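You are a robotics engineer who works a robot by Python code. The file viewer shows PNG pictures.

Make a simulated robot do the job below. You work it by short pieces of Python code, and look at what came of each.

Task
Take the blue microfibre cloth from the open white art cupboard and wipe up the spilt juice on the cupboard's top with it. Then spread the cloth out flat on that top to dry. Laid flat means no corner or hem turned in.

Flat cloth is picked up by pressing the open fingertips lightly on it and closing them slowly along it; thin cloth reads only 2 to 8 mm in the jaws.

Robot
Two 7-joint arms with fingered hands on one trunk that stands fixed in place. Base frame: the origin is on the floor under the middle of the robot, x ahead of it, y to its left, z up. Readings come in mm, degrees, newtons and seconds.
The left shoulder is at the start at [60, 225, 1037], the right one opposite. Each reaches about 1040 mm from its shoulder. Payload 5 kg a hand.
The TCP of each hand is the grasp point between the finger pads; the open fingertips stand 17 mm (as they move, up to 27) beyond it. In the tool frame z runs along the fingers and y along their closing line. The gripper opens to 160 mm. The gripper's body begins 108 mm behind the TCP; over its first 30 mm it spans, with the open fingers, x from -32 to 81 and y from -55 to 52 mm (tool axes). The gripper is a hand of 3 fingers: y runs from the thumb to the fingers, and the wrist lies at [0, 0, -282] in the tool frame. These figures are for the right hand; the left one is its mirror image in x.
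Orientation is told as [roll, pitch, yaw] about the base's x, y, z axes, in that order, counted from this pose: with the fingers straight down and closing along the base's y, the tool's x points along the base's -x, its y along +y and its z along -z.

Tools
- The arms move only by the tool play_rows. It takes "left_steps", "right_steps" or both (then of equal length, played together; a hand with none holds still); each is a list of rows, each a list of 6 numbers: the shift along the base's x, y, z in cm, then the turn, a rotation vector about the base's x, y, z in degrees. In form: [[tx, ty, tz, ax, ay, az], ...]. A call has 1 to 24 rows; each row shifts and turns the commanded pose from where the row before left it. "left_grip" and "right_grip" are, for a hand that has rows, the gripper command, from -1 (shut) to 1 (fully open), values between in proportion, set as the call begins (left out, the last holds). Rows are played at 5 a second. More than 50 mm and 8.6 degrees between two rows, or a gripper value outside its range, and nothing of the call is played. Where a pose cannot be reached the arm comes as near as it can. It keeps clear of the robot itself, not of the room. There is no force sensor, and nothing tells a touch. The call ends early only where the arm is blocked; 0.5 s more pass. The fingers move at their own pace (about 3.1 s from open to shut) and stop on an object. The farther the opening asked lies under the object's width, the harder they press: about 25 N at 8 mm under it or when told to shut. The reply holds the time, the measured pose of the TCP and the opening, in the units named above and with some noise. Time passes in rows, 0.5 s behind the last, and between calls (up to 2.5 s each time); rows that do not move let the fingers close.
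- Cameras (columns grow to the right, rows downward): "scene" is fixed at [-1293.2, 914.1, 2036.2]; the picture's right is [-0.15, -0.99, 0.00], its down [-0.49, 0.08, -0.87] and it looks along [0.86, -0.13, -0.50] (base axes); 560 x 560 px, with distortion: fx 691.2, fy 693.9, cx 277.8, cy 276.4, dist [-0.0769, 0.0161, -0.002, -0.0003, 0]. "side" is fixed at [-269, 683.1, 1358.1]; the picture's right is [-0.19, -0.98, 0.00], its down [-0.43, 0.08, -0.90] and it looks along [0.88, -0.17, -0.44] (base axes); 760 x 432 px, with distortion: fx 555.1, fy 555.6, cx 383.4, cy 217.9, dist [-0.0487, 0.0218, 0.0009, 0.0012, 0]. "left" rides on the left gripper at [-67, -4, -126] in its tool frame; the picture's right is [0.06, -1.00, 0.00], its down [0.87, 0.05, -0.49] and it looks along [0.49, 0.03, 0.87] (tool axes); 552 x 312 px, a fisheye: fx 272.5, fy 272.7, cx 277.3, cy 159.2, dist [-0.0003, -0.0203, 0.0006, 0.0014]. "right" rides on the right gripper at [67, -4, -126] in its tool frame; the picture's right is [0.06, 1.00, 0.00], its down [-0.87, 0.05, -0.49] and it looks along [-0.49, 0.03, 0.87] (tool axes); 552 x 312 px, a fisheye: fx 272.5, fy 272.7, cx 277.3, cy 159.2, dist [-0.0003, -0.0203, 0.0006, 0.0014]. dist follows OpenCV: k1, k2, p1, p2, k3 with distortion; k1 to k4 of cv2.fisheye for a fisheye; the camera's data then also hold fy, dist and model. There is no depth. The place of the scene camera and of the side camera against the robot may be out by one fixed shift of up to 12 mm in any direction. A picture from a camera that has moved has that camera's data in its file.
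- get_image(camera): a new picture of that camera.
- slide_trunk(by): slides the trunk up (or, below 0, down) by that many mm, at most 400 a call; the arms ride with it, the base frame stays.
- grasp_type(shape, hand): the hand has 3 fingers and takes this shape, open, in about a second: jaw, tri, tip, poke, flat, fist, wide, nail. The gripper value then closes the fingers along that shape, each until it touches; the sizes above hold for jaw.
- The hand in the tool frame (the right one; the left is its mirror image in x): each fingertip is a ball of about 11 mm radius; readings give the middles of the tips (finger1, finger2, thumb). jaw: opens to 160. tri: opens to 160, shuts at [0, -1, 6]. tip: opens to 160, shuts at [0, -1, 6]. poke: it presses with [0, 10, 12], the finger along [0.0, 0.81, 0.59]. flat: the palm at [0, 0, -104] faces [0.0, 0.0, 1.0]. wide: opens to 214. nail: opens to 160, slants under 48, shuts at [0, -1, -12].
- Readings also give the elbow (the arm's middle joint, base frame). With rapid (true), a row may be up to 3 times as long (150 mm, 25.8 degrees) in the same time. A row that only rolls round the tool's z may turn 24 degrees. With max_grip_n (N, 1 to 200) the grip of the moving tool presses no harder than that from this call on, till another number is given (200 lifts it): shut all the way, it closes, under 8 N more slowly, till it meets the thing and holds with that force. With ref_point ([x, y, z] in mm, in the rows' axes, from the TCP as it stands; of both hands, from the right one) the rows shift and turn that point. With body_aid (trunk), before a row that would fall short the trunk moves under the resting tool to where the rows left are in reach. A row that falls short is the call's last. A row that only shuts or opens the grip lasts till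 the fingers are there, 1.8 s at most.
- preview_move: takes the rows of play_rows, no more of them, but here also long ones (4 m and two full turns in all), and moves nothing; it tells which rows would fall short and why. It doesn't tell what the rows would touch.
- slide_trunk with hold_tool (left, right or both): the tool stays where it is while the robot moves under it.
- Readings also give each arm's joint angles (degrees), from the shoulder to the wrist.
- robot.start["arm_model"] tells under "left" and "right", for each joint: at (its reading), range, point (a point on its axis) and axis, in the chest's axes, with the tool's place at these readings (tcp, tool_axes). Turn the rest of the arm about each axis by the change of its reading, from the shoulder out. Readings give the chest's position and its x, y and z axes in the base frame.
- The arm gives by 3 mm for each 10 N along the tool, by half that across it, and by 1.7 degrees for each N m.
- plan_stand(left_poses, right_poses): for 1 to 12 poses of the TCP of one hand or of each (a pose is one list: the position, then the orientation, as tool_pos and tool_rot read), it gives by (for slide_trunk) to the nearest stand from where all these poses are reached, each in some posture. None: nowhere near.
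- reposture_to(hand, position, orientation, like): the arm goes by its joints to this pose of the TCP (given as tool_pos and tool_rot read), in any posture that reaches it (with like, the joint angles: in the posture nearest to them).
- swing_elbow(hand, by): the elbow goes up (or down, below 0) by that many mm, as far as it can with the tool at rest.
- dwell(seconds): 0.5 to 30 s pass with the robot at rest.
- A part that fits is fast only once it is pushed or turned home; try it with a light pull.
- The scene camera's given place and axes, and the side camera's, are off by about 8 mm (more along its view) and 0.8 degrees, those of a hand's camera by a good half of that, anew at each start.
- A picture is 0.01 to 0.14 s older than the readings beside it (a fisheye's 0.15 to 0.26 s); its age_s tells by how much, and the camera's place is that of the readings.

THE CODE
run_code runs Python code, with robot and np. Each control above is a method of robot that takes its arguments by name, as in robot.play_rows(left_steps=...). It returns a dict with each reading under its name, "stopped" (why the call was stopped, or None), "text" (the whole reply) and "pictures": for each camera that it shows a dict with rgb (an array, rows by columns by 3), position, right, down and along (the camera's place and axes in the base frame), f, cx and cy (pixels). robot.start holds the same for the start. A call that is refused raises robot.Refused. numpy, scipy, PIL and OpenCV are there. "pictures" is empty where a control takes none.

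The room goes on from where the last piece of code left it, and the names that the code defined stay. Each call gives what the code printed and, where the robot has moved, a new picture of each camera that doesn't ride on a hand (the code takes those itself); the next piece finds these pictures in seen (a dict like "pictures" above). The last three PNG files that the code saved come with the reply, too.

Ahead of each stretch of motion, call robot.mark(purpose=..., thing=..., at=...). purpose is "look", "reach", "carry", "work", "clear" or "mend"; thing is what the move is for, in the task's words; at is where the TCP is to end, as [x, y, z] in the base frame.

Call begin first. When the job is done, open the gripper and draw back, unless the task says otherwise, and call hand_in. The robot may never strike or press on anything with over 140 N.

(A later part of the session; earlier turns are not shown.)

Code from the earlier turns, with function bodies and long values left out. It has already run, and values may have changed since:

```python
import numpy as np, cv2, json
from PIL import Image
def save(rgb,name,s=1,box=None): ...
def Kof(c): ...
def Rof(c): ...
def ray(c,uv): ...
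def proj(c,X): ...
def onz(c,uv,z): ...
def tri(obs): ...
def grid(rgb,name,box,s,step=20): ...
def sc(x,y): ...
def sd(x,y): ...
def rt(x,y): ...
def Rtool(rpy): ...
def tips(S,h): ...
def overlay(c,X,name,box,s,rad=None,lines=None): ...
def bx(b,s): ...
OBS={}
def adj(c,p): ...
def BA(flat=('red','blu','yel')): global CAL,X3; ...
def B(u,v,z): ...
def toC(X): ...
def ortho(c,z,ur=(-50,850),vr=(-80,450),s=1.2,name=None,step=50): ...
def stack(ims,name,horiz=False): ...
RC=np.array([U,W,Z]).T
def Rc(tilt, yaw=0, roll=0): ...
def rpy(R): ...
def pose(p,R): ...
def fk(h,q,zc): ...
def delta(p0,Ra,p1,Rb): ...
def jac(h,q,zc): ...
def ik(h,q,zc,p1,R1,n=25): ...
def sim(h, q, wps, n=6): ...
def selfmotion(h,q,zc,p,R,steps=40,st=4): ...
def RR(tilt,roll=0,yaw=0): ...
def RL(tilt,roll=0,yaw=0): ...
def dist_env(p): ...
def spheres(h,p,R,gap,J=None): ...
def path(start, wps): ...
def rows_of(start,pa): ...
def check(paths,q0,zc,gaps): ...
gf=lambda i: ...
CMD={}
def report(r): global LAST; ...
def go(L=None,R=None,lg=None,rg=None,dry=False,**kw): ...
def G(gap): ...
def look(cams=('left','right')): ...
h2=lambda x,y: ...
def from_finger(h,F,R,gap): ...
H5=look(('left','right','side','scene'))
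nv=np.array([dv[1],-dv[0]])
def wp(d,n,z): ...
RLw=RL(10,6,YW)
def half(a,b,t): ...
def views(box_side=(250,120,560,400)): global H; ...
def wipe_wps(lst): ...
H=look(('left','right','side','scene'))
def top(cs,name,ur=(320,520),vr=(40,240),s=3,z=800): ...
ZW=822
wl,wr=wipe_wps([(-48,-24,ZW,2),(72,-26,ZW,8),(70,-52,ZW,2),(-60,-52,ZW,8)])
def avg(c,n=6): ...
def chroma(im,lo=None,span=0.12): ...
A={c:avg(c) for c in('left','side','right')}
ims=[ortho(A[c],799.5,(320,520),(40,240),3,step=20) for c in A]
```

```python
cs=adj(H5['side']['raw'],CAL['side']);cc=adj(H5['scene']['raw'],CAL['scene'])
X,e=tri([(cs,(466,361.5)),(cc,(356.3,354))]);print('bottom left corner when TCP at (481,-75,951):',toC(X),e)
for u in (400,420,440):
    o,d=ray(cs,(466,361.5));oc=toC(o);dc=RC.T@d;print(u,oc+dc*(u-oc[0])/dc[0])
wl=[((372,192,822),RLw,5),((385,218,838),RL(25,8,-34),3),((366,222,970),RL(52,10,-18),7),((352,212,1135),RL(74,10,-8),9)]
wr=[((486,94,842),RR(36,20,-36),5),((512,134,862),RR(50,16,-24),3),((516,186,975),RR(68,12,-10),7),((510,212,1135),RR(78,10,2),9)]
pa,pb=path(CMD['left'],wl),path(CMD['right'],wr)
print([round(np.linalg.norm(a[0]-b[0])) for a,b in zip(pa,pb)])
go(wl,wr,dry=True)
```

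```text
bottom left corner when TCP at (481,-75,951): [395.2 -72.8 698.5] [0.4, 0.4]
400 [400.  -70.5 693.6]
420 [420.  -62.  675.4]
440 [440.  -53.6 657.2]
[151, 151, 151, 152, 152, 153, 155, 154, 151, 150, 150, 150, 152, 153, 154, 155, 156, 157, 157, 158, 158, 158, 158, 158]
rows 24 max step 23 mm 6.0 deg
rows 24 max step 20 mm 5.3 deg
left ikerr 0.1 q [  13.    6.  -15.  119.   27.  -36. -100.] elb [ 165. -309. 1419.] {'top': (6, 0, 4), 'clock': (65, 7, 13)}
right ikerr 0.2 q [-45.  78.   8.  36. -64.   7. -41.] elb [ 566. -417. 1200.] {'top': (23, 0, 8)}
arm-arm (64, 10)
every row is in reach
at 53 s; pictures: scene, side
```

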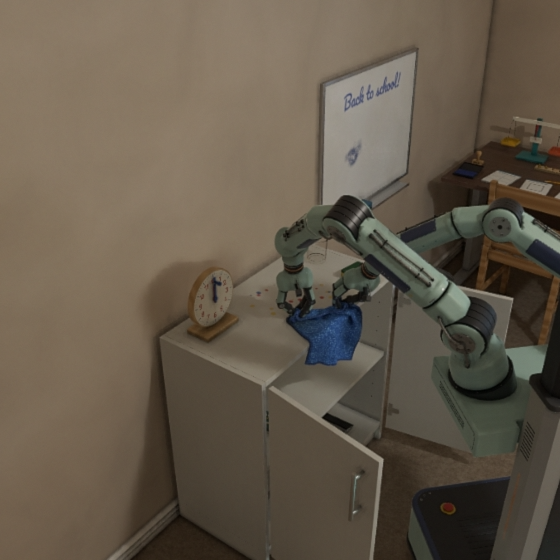

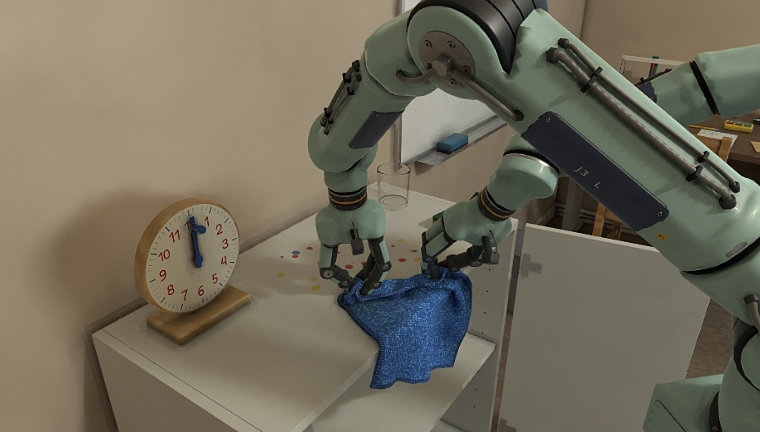

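```python
def qpath(h,w,every=3):
    q=np.array(LAST[h+'_joint angles']);zc=LAST['chest position'][2];mx=0
    for i,(p,R) in enumerate(path(CMD[h],w)):
        q2,e=ik(h,q,zc,p,R);mx=max(mx,np.abs(q2-q).max());q=q2
        if i%every==every-1:print(h,i,np.round(toC(p)),np.round(q),round(e,1))
    print('max dq',mx)
wl=[((372,192,822),RLw,5),((385,218,838),RL(18,8,-34),3),((366,226,965),RL(32,8,-16),7),((352,222,1125),RL(40,8,0),9)]
wr=[((486,94,842),RR(36,20,-36),5),((512,134,862),RR(50,16,-24),3),((516,186,970),RR(68,12,-10),7),((510,214,1122),RR(76,10,2),9)]
ll=[((352,100,1000),RL(38,8,0),8),((352,-45,830),RL(35,8,0),10)];lr=[((510,95,998),RR(52,10,0),8),((510,-48,830),RR(38,10,0),10)]
qpath('left',wl+ll);qpath('right',wr+lr)
pa,pb=path(CMD['left'],wl),path(CMD['right'],wr)
print([round(np.linalg.norm(a[0]-b[0])) for a,b in zip(pa,pb)])
go(wl,wr,dry=True)
```

```text
left 2 [359. 168. 822.] [  48.   39.   21.   79.  -41.   58. -122.] 0.0
left 5 [378. 203. 824.] [  47.   42.   21.   72.  -41.   58. -121.] 0.0
left 8 [384. 220. 848.] [  49.   39.   22.   78.  -36.   47. -110.] 0.0
left 11 [375. 225. 903.] [ 48.  31.  20.  85. -34.  38. -98.] 0.0
left 14 [366. 226. 965.] [ 45.  23.  16.  90. -34.  32. -85.] 0.0
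left 17 [ 360.  226. 1030.] [ 40.  17.  13.  90. -38.  35. -77.] 0.0
left 20 [ 354.  224. 1095.] [ 34.  13.  10.  88. -44.  40. -69.] 0.0
left 23 [ 352.  222. 1125.] [ 30.  11.   8.  89. -52.  42. -58.] 0.0
left 26 [ 352.  193. 1097.] [ 29.   8.   7.  97. -55.  38. -51.] 0.0
left 29 [ 352.  135. 1038.] [ 27.   5.   4. 112. -67.  29. -31.] 0.1
left 32 [352.  85. 984.] [ 25.   4.   2. 124. -89.  24.  -5.] 0.1
left 35 [352.  41. 934.] [  25.    5.    2.  133. -114.   25.   22.] 0.1
left 38 [352.  -2. 883.] [  27.    9.    4.  142. -138.   31.   44.] 0.0
left 41 [352. -45. 830.] [  30.   16.    6.  147. -155.   43.   57.] 18.6
max dq 9.076745035499881
right 2 [469.  66. 841.] [-57.  79. -10.  59. -38.  30. -21.] 0.0
right 5 [496. 108. 846.] [-55.  83. -12.  52. -41.  26. -23.] 0.0
right 8 [513. 144. 873.] [-57.  85. -21.  51. -44.  14. -18.] 0.0
right 11 [515. 168. 918.] [-59.  85. -27.  49. -44.   7. -14.] 0.0
right 14 [516. 186. 970.] [-62.  85. -36.  49. -42.  -2.  -9.] 0.1
right 17 [ 514.  199. 1031.] [-55.  81. -21.  44. -52.   2. -18.] 0.1
right 20 [ 512.  210. 1093.] [-47.  79.   2.  36. -59.  10. -39.] 0.1
right 23 [ 510.  214. 1122.] [-43.  79.  15.  33. -59.  11. -54.] 0.1
right 26 [ 510.  187. 1094.] [-41.  75.  19.  40. -59.  20. -61.] 0.1
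right 29 [ 510.  130. 1035.] [-40.  67.  14.  59. -59.  18. -53.] 0.0
right 32 [510.  80. 982.] [-39.  64.  13.  70. -59.  18. -51.] 0.0
right 35 [510.  37. 933.] [-40.  61.   8.  80. -59.  13. -44.] 0.0
right 38 [510.  -6. 882.] [-42.  60.   3.  88. -59.   7. -39.] 0.0
right 41 [510. -48. 830.] [-45.  61.  -3.  94. -58.   1. -35.] 0.0
max dq 9.418758279767196
[151, 151, 151, 152, 152, 153, 155, 154, 152, 151, 151, 151, 153, 154, 155, 156, 157, 157, 158, 158, 159, 159, 159, 158]
rows 24 max step 22 mm 4.0 deg
rows 24 max step 19 mm 5.3 deg
left ikerr 0.0 q [ 29.  11.   7.  89. -52.  42. -58.] elb [ 172. -275. 1403.] {'top': (6, 0, 4), 'clock': (64, 7, 13)}
right ikerr 0.2 q [-43.  80.  16.  33. -62.  12. -52.] elb [ 572. -412. 1186.] {'top': (23, 0, 8)}
arm-arm (67, 10)
every row is in reach
at 56 s; pictures: scene, side
```

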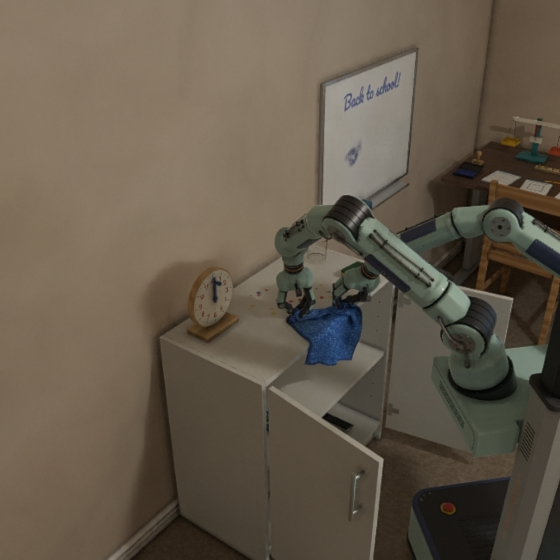

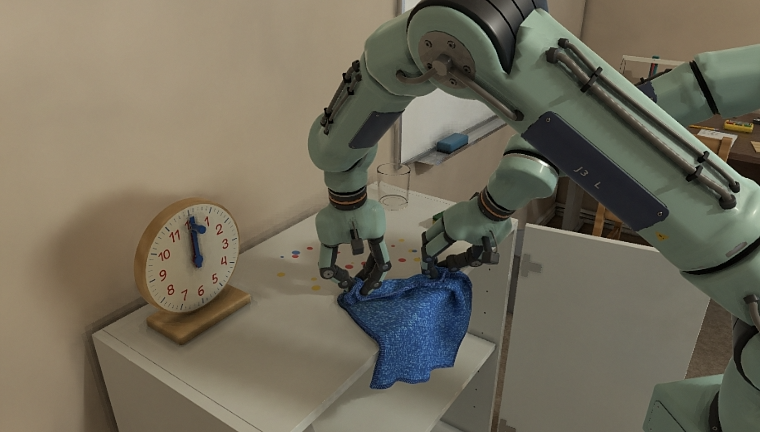

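```python
wl1=[((372,192,822),RLw,5),((385,216,826),RL(14,7,-36),2)]
wr1=[((486,94,842),RR(36,20,-36),5),((508,126,852),RR(45,17,-28),2)]
robot.mark(purpose='work',thing='wipe up the spilt juice with the cloth',at=B(*wl1[-1][0]).tolist())
r=go(wl1,wr1)
wl=[((366,226,965),RL(30,8,-16),8),((352,222,1125),RL(40,8,0),10)]
wr=[((516,186,970),RR(66,12,-10),8),((510,214,1122),RR(76,10,2),10)]
if not r['stopped']:
    robot.mark(purpose='carry',thing='blue microfibre cloth, to spread it on the top',at=B(*wl[-1][0]).tolist())
    r=go(wl,wr)
views((220,0,560,340))
top(('left','side','right'),'a.png')
```

```text
rows 7 max step 17 mm 3.8 deg
rows 7 max step 21 mm 5.2 deg
t 58.1 stopped None chest [-0.5, -0.5, 1056.3]
left [386.5 217.8 828.3] err [1.5 1.8 2.3] rot [-0.2  0.1 -0.1] gap 0.3 q [46.5, 43.6, 22.0, 69.9, -41.3, 58.1, -117.6] elb [ 179.1 -114.  1235.5]
   tips [[386.6, 201.7, 819.4], [403.8, 225.8, 824.9], [379.6, 225.6, 822.7]]
right [510.2 126.7 851.4] err [ 2.2  0.7 -0.6] rot [-0.1 -0.2  0. ] gap 0.2 q [-54.8, 84.6, -13.7, 48.6, -42.3, 24.3, -25.3] elb [ 501.3 -406.6 1166.3]
   tips [[494.0, 128.2, 840.6], [514.2, 142.1, 858.6], [519.9, 125.9, 844.6]]
rows 18 max step 18 mm 3.4 deg
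rows 18 max step 17 mm 3.1 deg
t 62.3 stopped None chest [-0.2, -0.1, 1056.3]
left [ 351.5  222.6 1125.9] err [-0.5  0.6  0.9] rot [0.1 0.  0. ] gap 0.3 q [30.0, 10.8, 8.3, 88.7, -52.6, 42.3, -57.4] elb [ 169.3 -273.3 1403.8]
   tips [[361.3, 215.1, 1113.7], [359.8, 239.6, 1130.4], [341.2, 226.6, 1121.6]]
right [ 514.3  213.9 1120.5] err [ 4.3 -0.1 -1.5] rot [-0.1 -0.4 -0.3] gap 0.2 q [-43.5, 78.9, 12.0, 33.9, -57.3, 10.2, -52.4] elb [ 571.9 -411.3 1191.3]
   tips [[500.6, 215.7, 1106.8], [510.7, 224.1, 1134.2], [523.0, 219.4, 1117.7]]
at 63 s; pictures: scene, side, right.png, z.png, a.png
```

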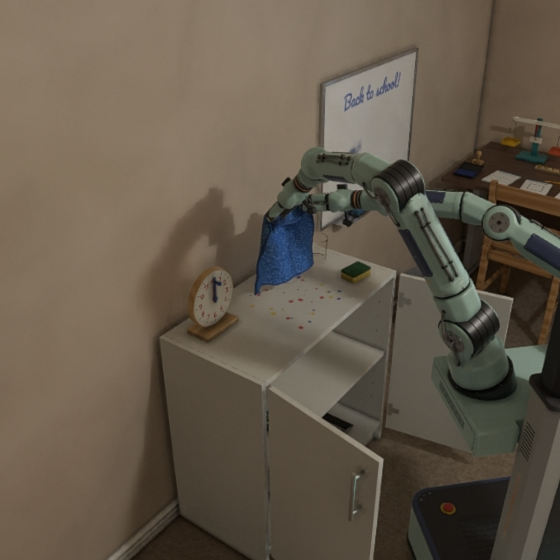

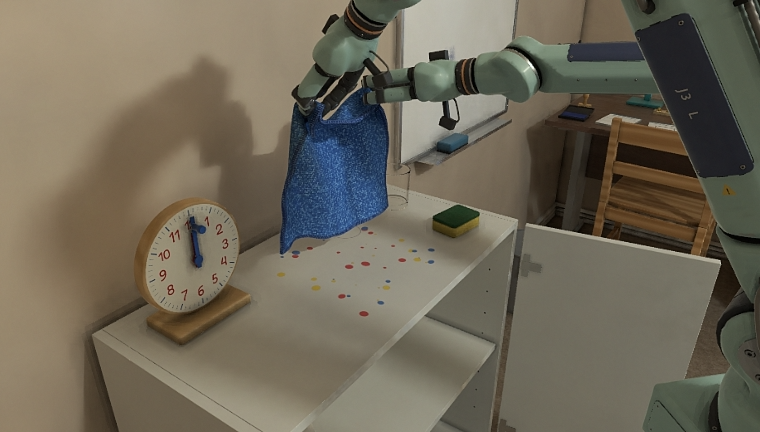

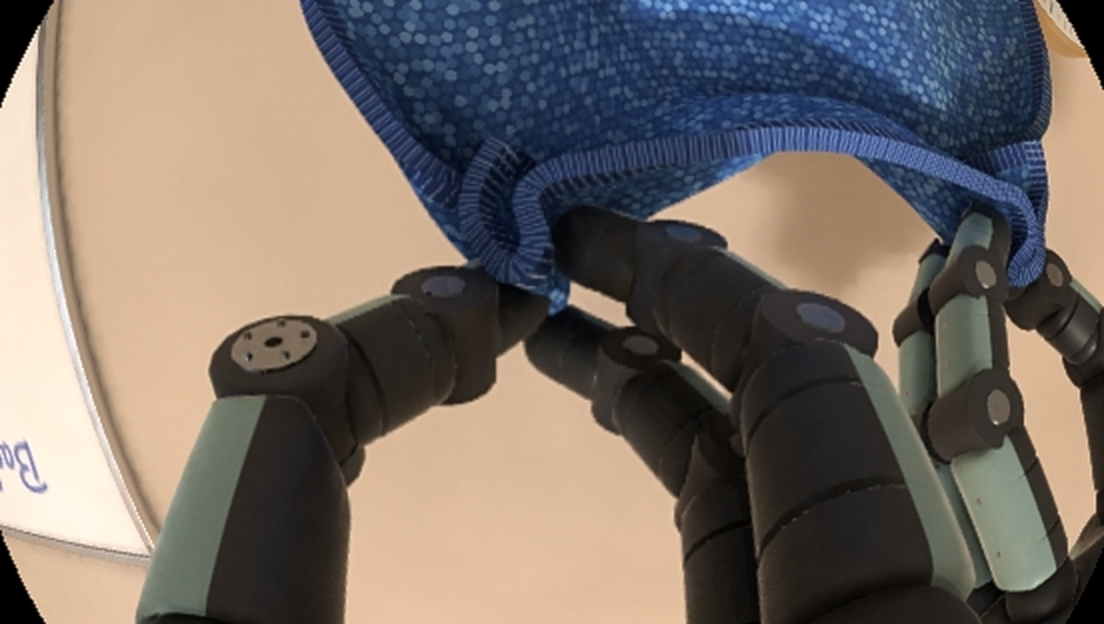

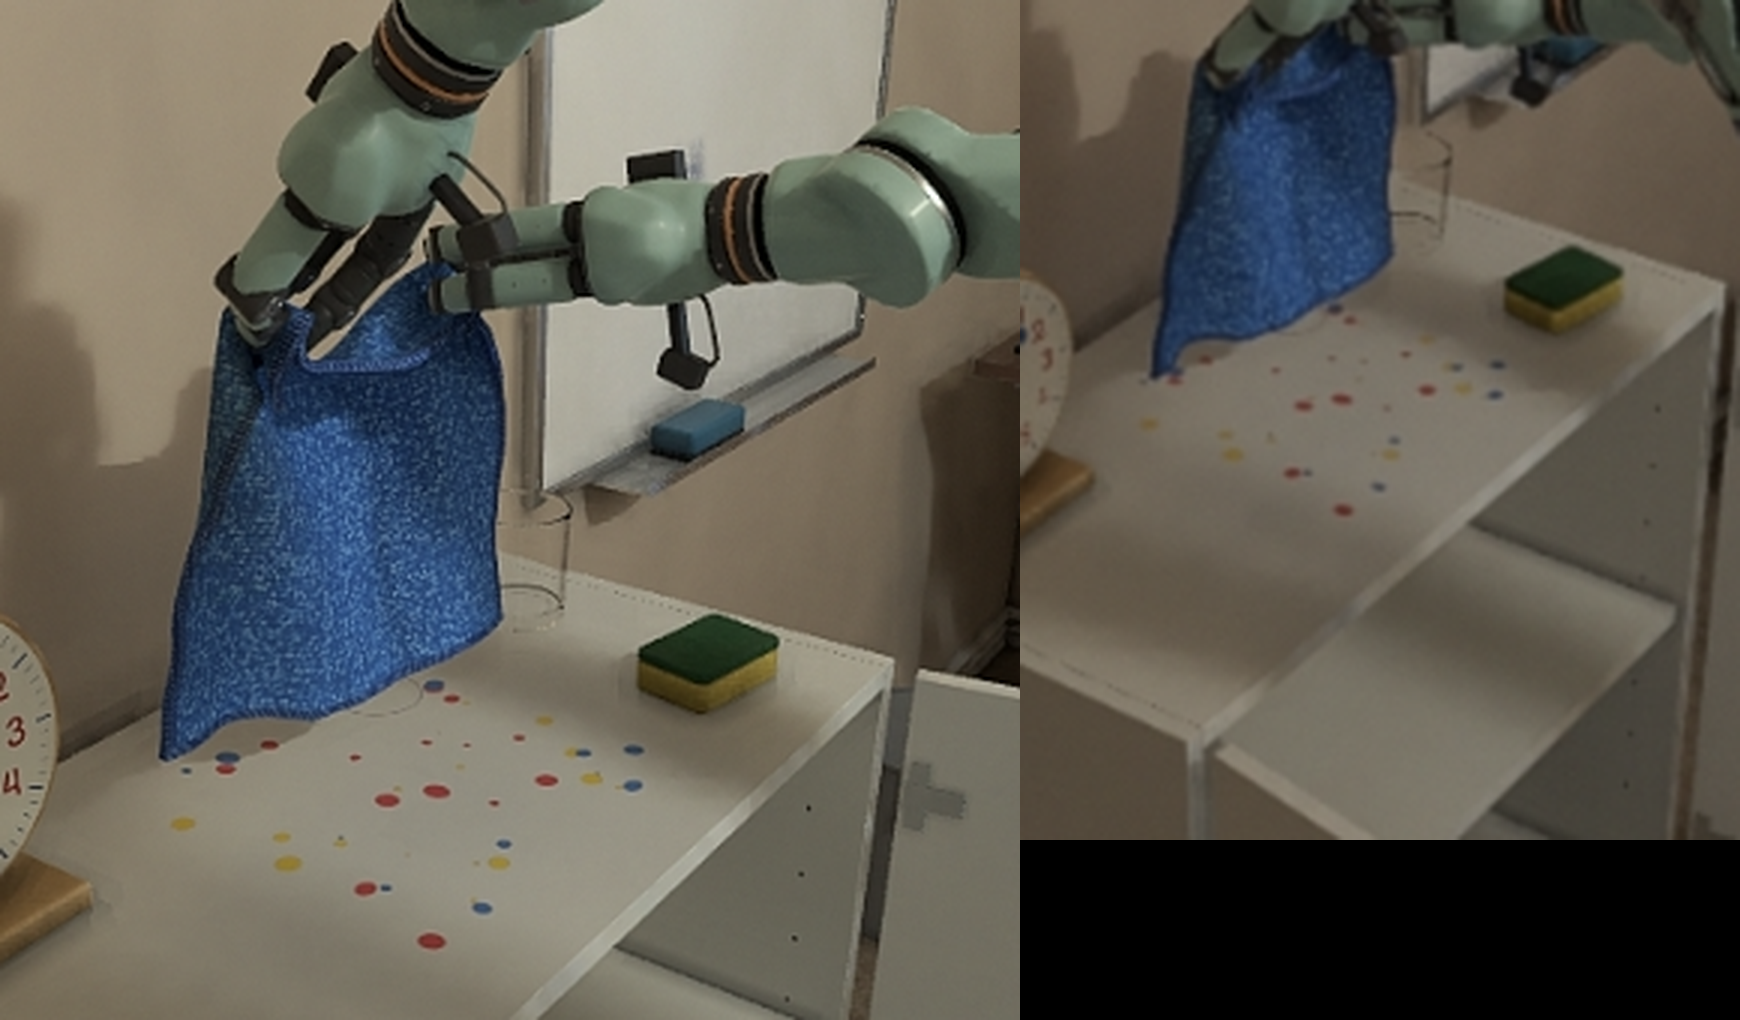

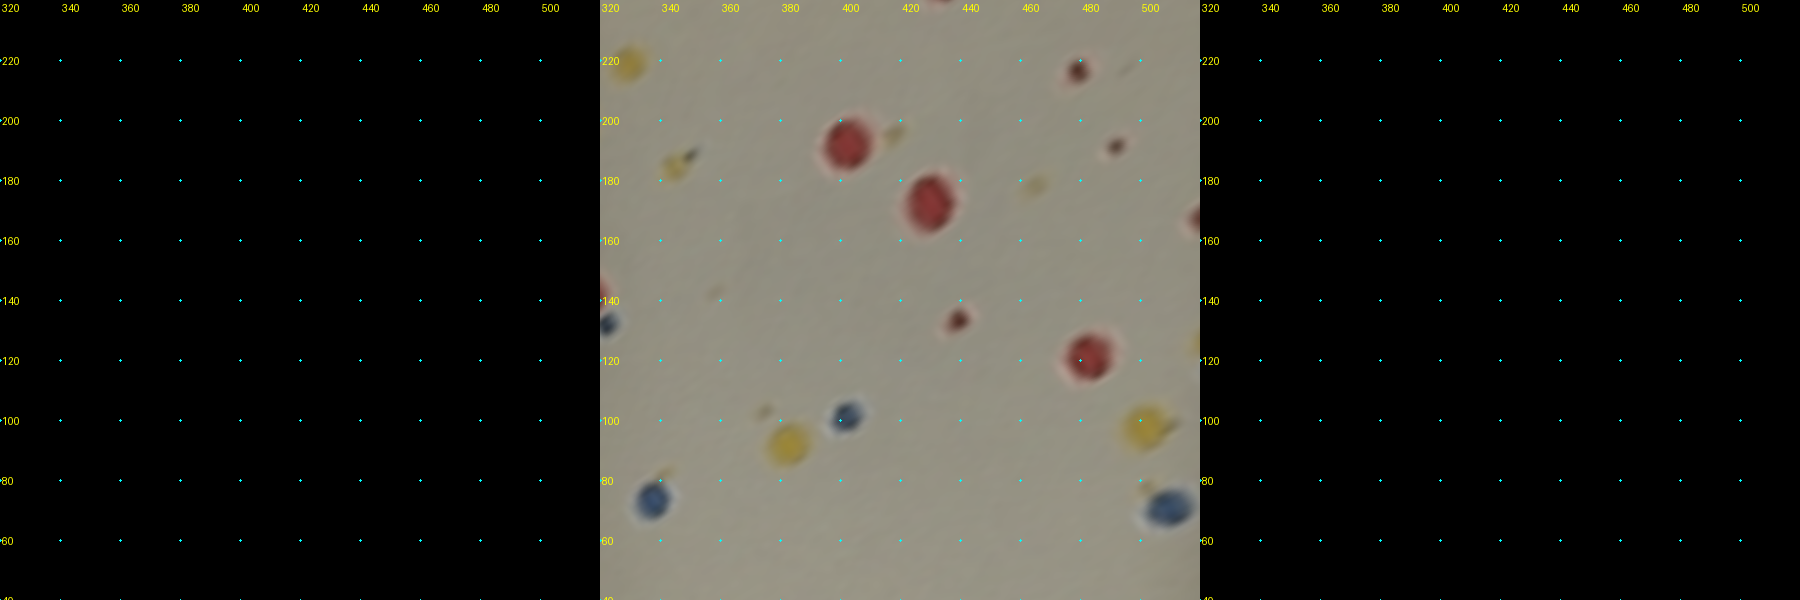

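```python
A={c:avg(c) for c in('side','scene')}
def ortho_plain(c,z,ur,vr,s): return ortho(c,z,ur,vr,s,step=10000)
ims=[ortho_plain(A[c],799.5,(230,630),(10,260),2) for c in A]
stack([chroma(ims[0],span=.08),ims[0]],'b.png',True)
grid(A['side']['rgb'],'a.png',(260,70,420,270),5)
for nm,px in (('BL',(275,253)),('BR',(387,208)),('mid',(330,238))):
    o,d=ray(A['side'],px);oc=toC(o);dc=RC.T@d
    print(nm,[np.round(oc+dc*(v-oc[1])/dc[1]) for v in (215,235,255,275)])
print(toC(tri([(A['side'],(280,253)),(A['scene'],(254.5,294))])[0]),toC(tri([(A['side'],(387,208)),(A['scene'],(313,264))])[0]))
```

```text
BL [array([235., 215., 900.]), array([254., 235., 885.]), array([273., 255., 870.]), array([292., 275., 854.])]
BR [array([570., 215., 854.]), array([601., 235., 837.]), array([631., 255., 820.]), array([661., 275., 803.])]
mid [array([378., 215., 866.]), array([401., 235., 850.]), array([425., 255., 833.]), array([449., 275., 816.])]
[271.  240.5 875.6] [610.5 240.6 832.3]
at 67 s; pictures: b.png, a.png
```

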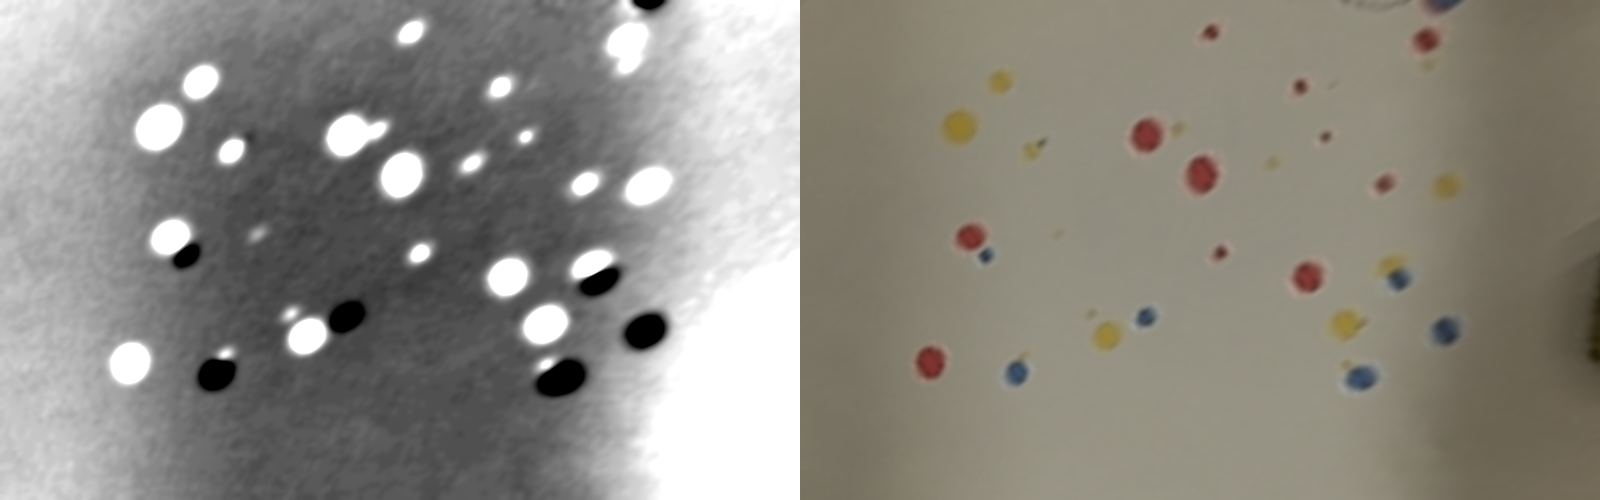

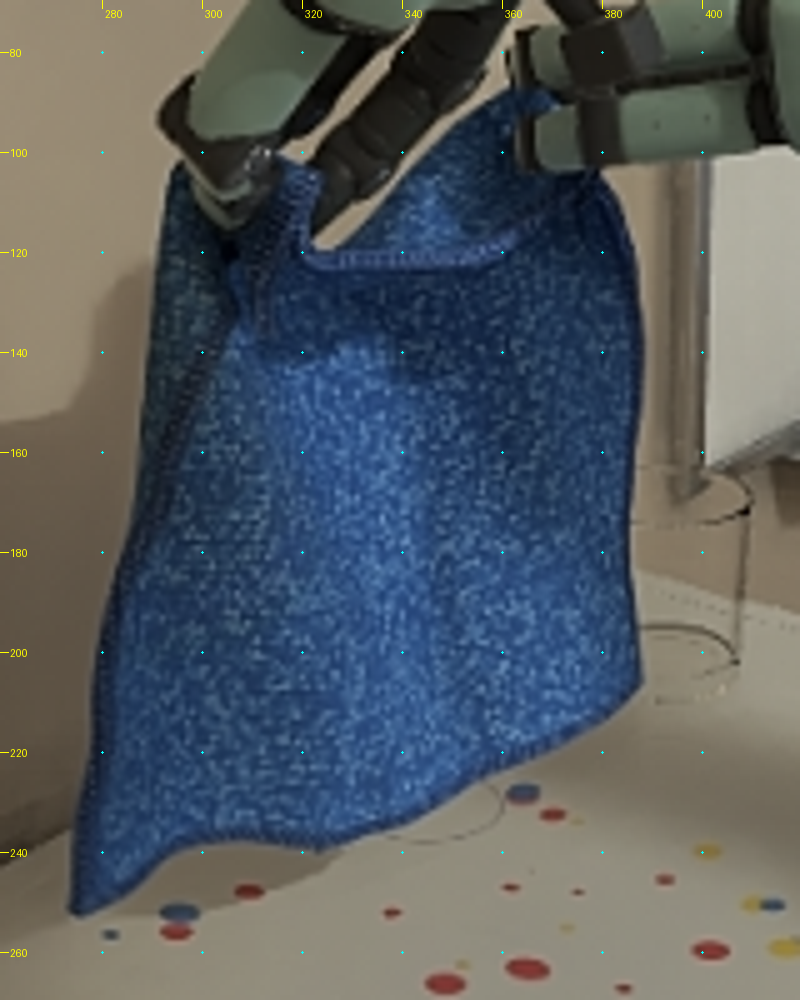

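```python
wl=[((352,208,1082),RL(39,8,0),3),((352,140,1014),RL(34,8,0),5),((352,35,905),RL(26,8,0),7),((352,-45,824),RL(20,8,0),7)]
wr=[((509,202,1080),RR(70,10,1),3),((509,136,1012),RR(56,10,0),5),((509,32,904),RR(38,10,0),7),((509,-47,824),RR(28,10,0),7)]
go(wl,wr,dry=True)
robot.mark(purpose='carry',thing='blue microfibre cloth, to spread it on the top',at=B(*wl[-1][0]).tolist())
r=go(wl,wr)
views()
top(('side','scene'),'a.png',(180,700),(-120,420),1.6,803)
```

```text
rows 22 max step 23 mm 1.1 deg
rows 22 max step 23 mm 2.8 deg
left ikerr 0.1 q [  25.   14.   -2.  138. -108.   17.   21.] elb [ 181. -258. 1394.] {'top': (31, 21, 0)}
right ikerr 0.2 q [-32.  65.  16.  84. -54.  28. -62.] elb [ 659. -462. 1256.] {'top': (34, 21, 4)}
arm-arm (65, 2)
every row is in reach
rows 22 max step 23 mm 1.1 deg
rows 22 max step 23 mm 2.8 deg
t 74.5 stopped None chest [-0.1, -0.3, 1056.6]
left [351.8 -44.1 825. ] err [-0.2  0.9  1. ] rot [0.1 0.  0.1] gap 0.3 q [27.1, 13.7, -0.3, 138.0, -107.5, 17.6, 20.7] elb [ 177.4 -258.4 1394.3]
   tips [[361.1, -55.8, 816.2], [360.8, -27.1, 823.6], [341.6, -41.4, 819.5]]
right [509.8 -46.8 826.4] err [0.8 0.2 2.4] rot [ 0.1 -0.2 -0.1] gap 0.2 q [-32.8, 64.8, 15.8, 84.1, -53.2, 27.4, -62.6] elb [ 655.9 -463.2 1259.5]
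   tips [[496.7, -57.0, 816.3], [504.5, -30.2, 828.5], [518.1, -44.2, 820.1]]
at 75 s; pictures: scene, side, right.png, z.png, a.png
```

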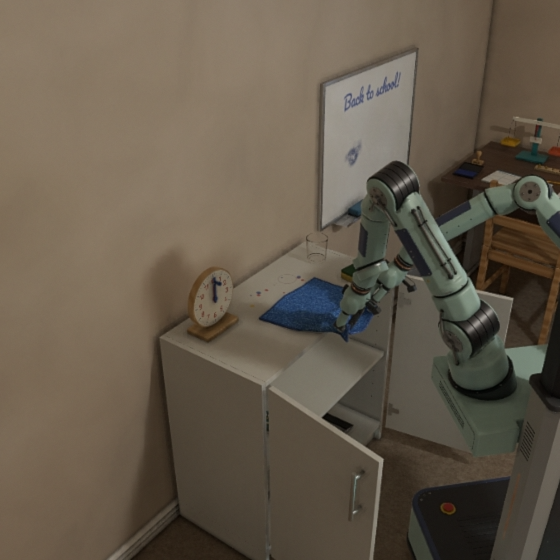

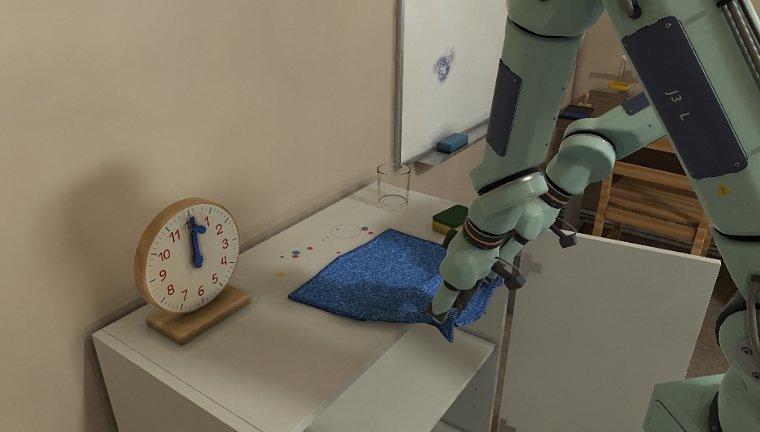

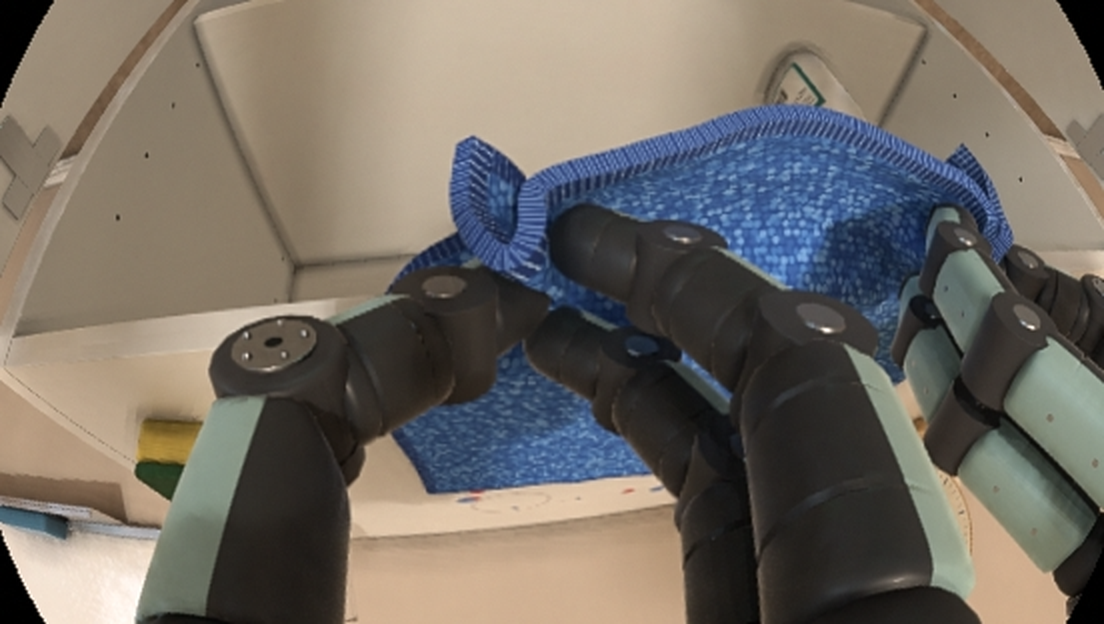

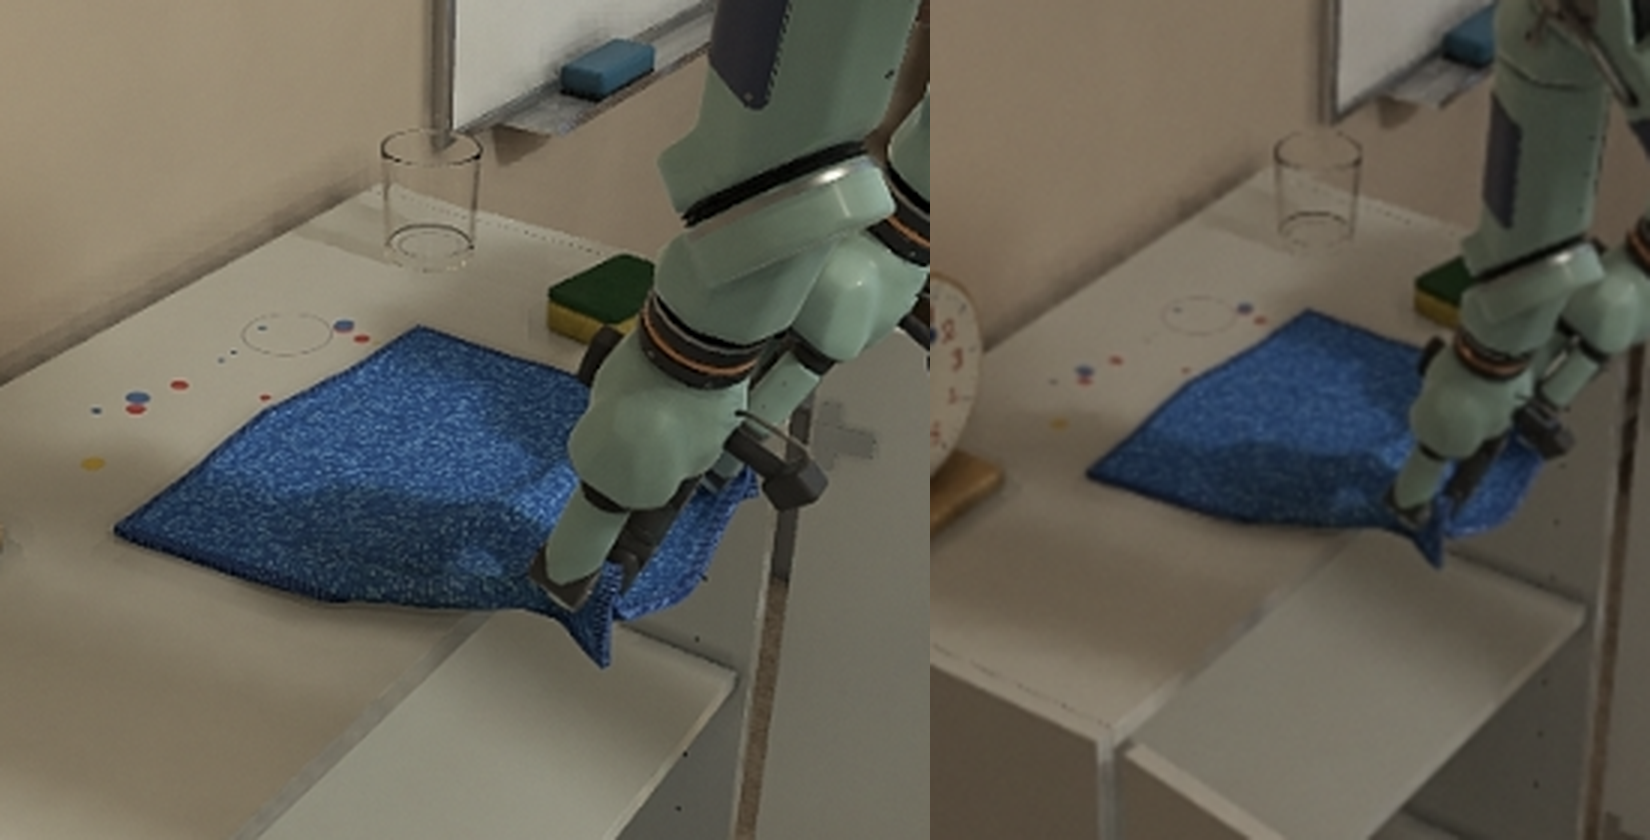

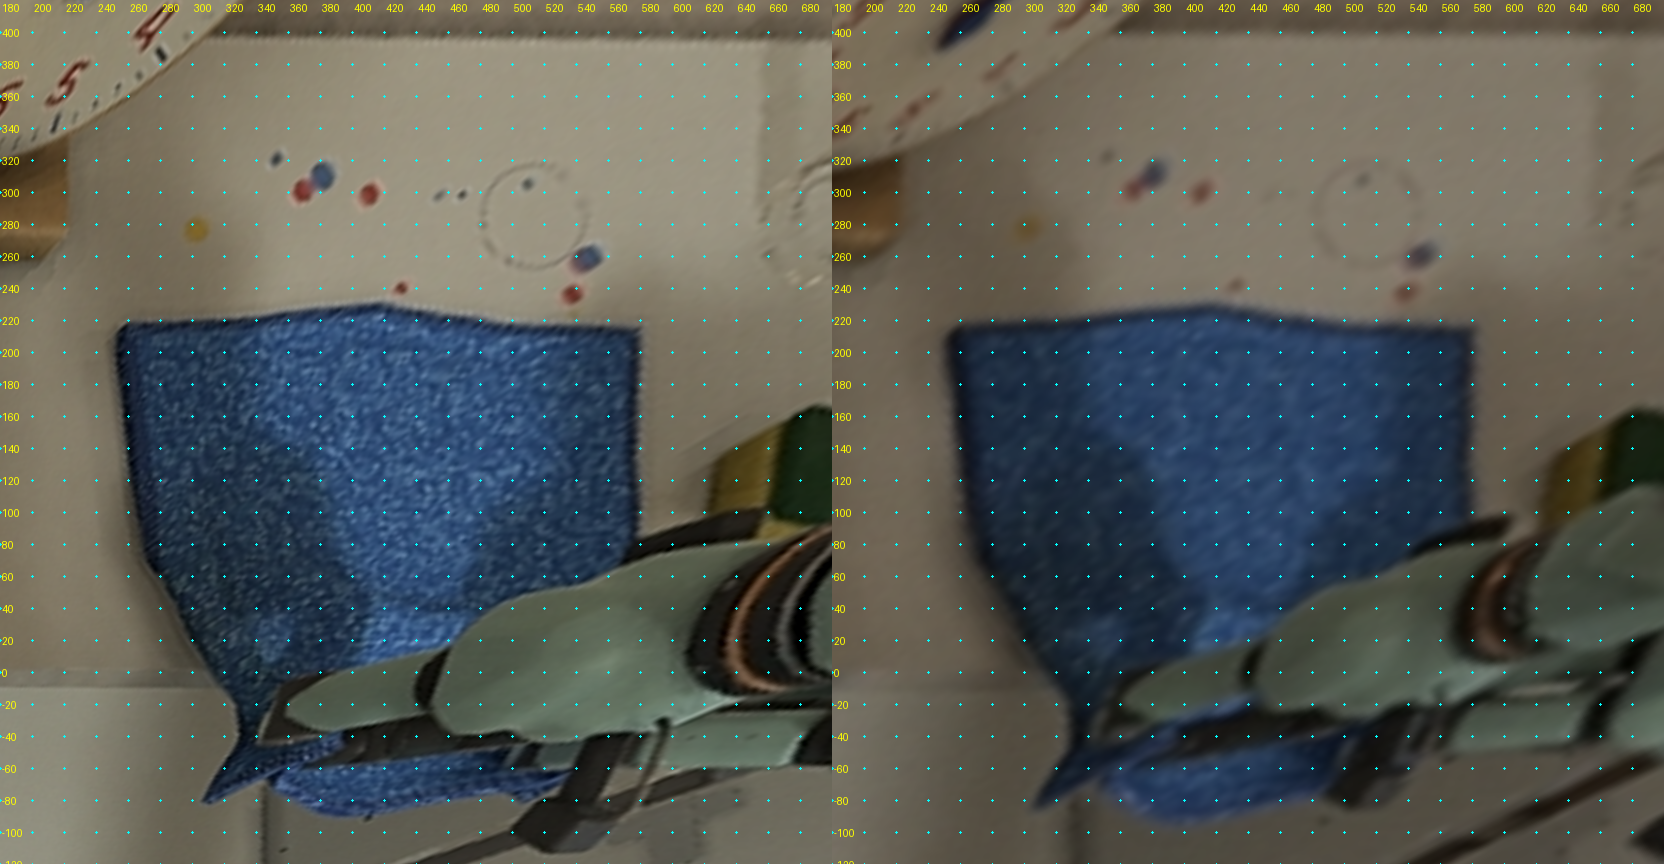

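```python
RLs=RL(20,1.9,0)
tp=from_finger('left',(415+91,184,812),RLs,160);print(tp, tp+RC.T@RLs@[0,-92,5.3])
p0=CMD['left'][0]
wl=[(p0+[-6,0,2],RL(20,8,0),4),(p0+[-12,5,45],RL(20,7,0),3),((365,85,895),RL(20,4,0),6),(tp+[0,-3,28],RLs,6),(tp,RLs,4)]
pa=path(CMD['left'],wl)
check({'left':pa,'right':[(B(*CMD['right'][0]),CMD['right'][1])]*len(pa)},{h:LAST[h+'_joint angles'] for h in CMD},LAST['chest position'][2],{'left':lambda i:min(160,10.5*(i+1)),'right':0})
print(robot.preview_move(left_steps=rows_of(CMD['left'],path(CMD['left'],wl+[(tp+[12,140,0],RLs,1)])))['text'])
```

```text
[414.4 196.  819.7] [322.6 197.9 811.7]
left ikerr 0.2 q [ 29.  38.   5.  87. -57.  39. -48.] elb [ 244. -143. 1287.] {'top': (3, 22, 8)}
right ikerr 0.0 q [-33.  65.  16.  84. -53.  27. -63.] elb [ 657. -462. 1257.] {'top': (34, 0, 4)}
arm-arm (52, 8)
rows 24 max step 141 mm 0.5 deg
every row is in reach
left fingertips at the last pose, as now bent (base frame): [[770.0, 645.0, 810.0], [790.0, 665.0, 819.0], [766.0, 668.0, 816.0]]
at 75 s; pictures: scene, side
```

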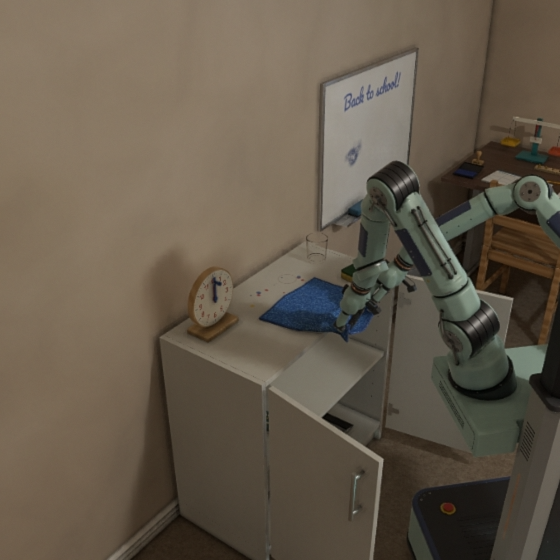

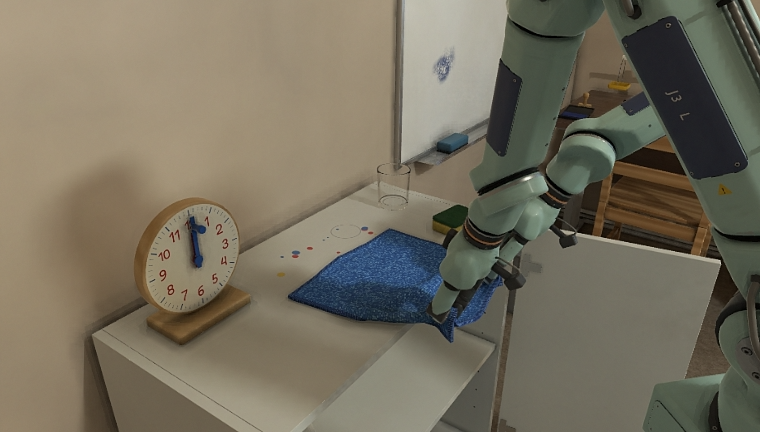

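```python
robot.mark(purpose='clear',thing='blue microfibre cloth, left corner',at=B(*(p0+[-12,12,55])).tolist())
r=go([(p0+[-6,0,2],RL(20,8,0),4),(p0+[-12,12,55],RL(20,7,0),4)],None,lg=1)
views()
top(('side','scene'),'a.png',(180,700),(-120,420),1.6,803)
```

```text
rows 8 max step 20 mm 0.3 deg
t 76.7 stopped None chest [-0.1, -0.2, 1056.6]
left [340.6 -35.1 880. ] err [ 0.6 -2.1  1. ] rot [-0.   0.   0.2] gap 159.8 q [26.7, 6.0, 1.1, 135.1, -71.3, 21.3, -17.8] elb [ 160.9 -301.7 1414.2]
   tips [[431.4, -46.6, 878.9], [429.8, -18.9, 889.1], [249.5, -33.6, 864.5]]
right [510.1 -46.9 826.5] err [1.1 0.1 2.5] rot [ 0.1 -0.2 -0.1] gap 0.2 q [-32.8, 64.8, 15.8, 84.2, -53.2, 27.4, -62.6] elb [ 658.  -463.1 1260.4]
   tips [[497.0, -57.1, 816.4], [504.8, -30.4, 828.6], [518.3, -44.4, 820.2]]
at 77 s; pictures: scene, side, right.png, z.png, a.png
```

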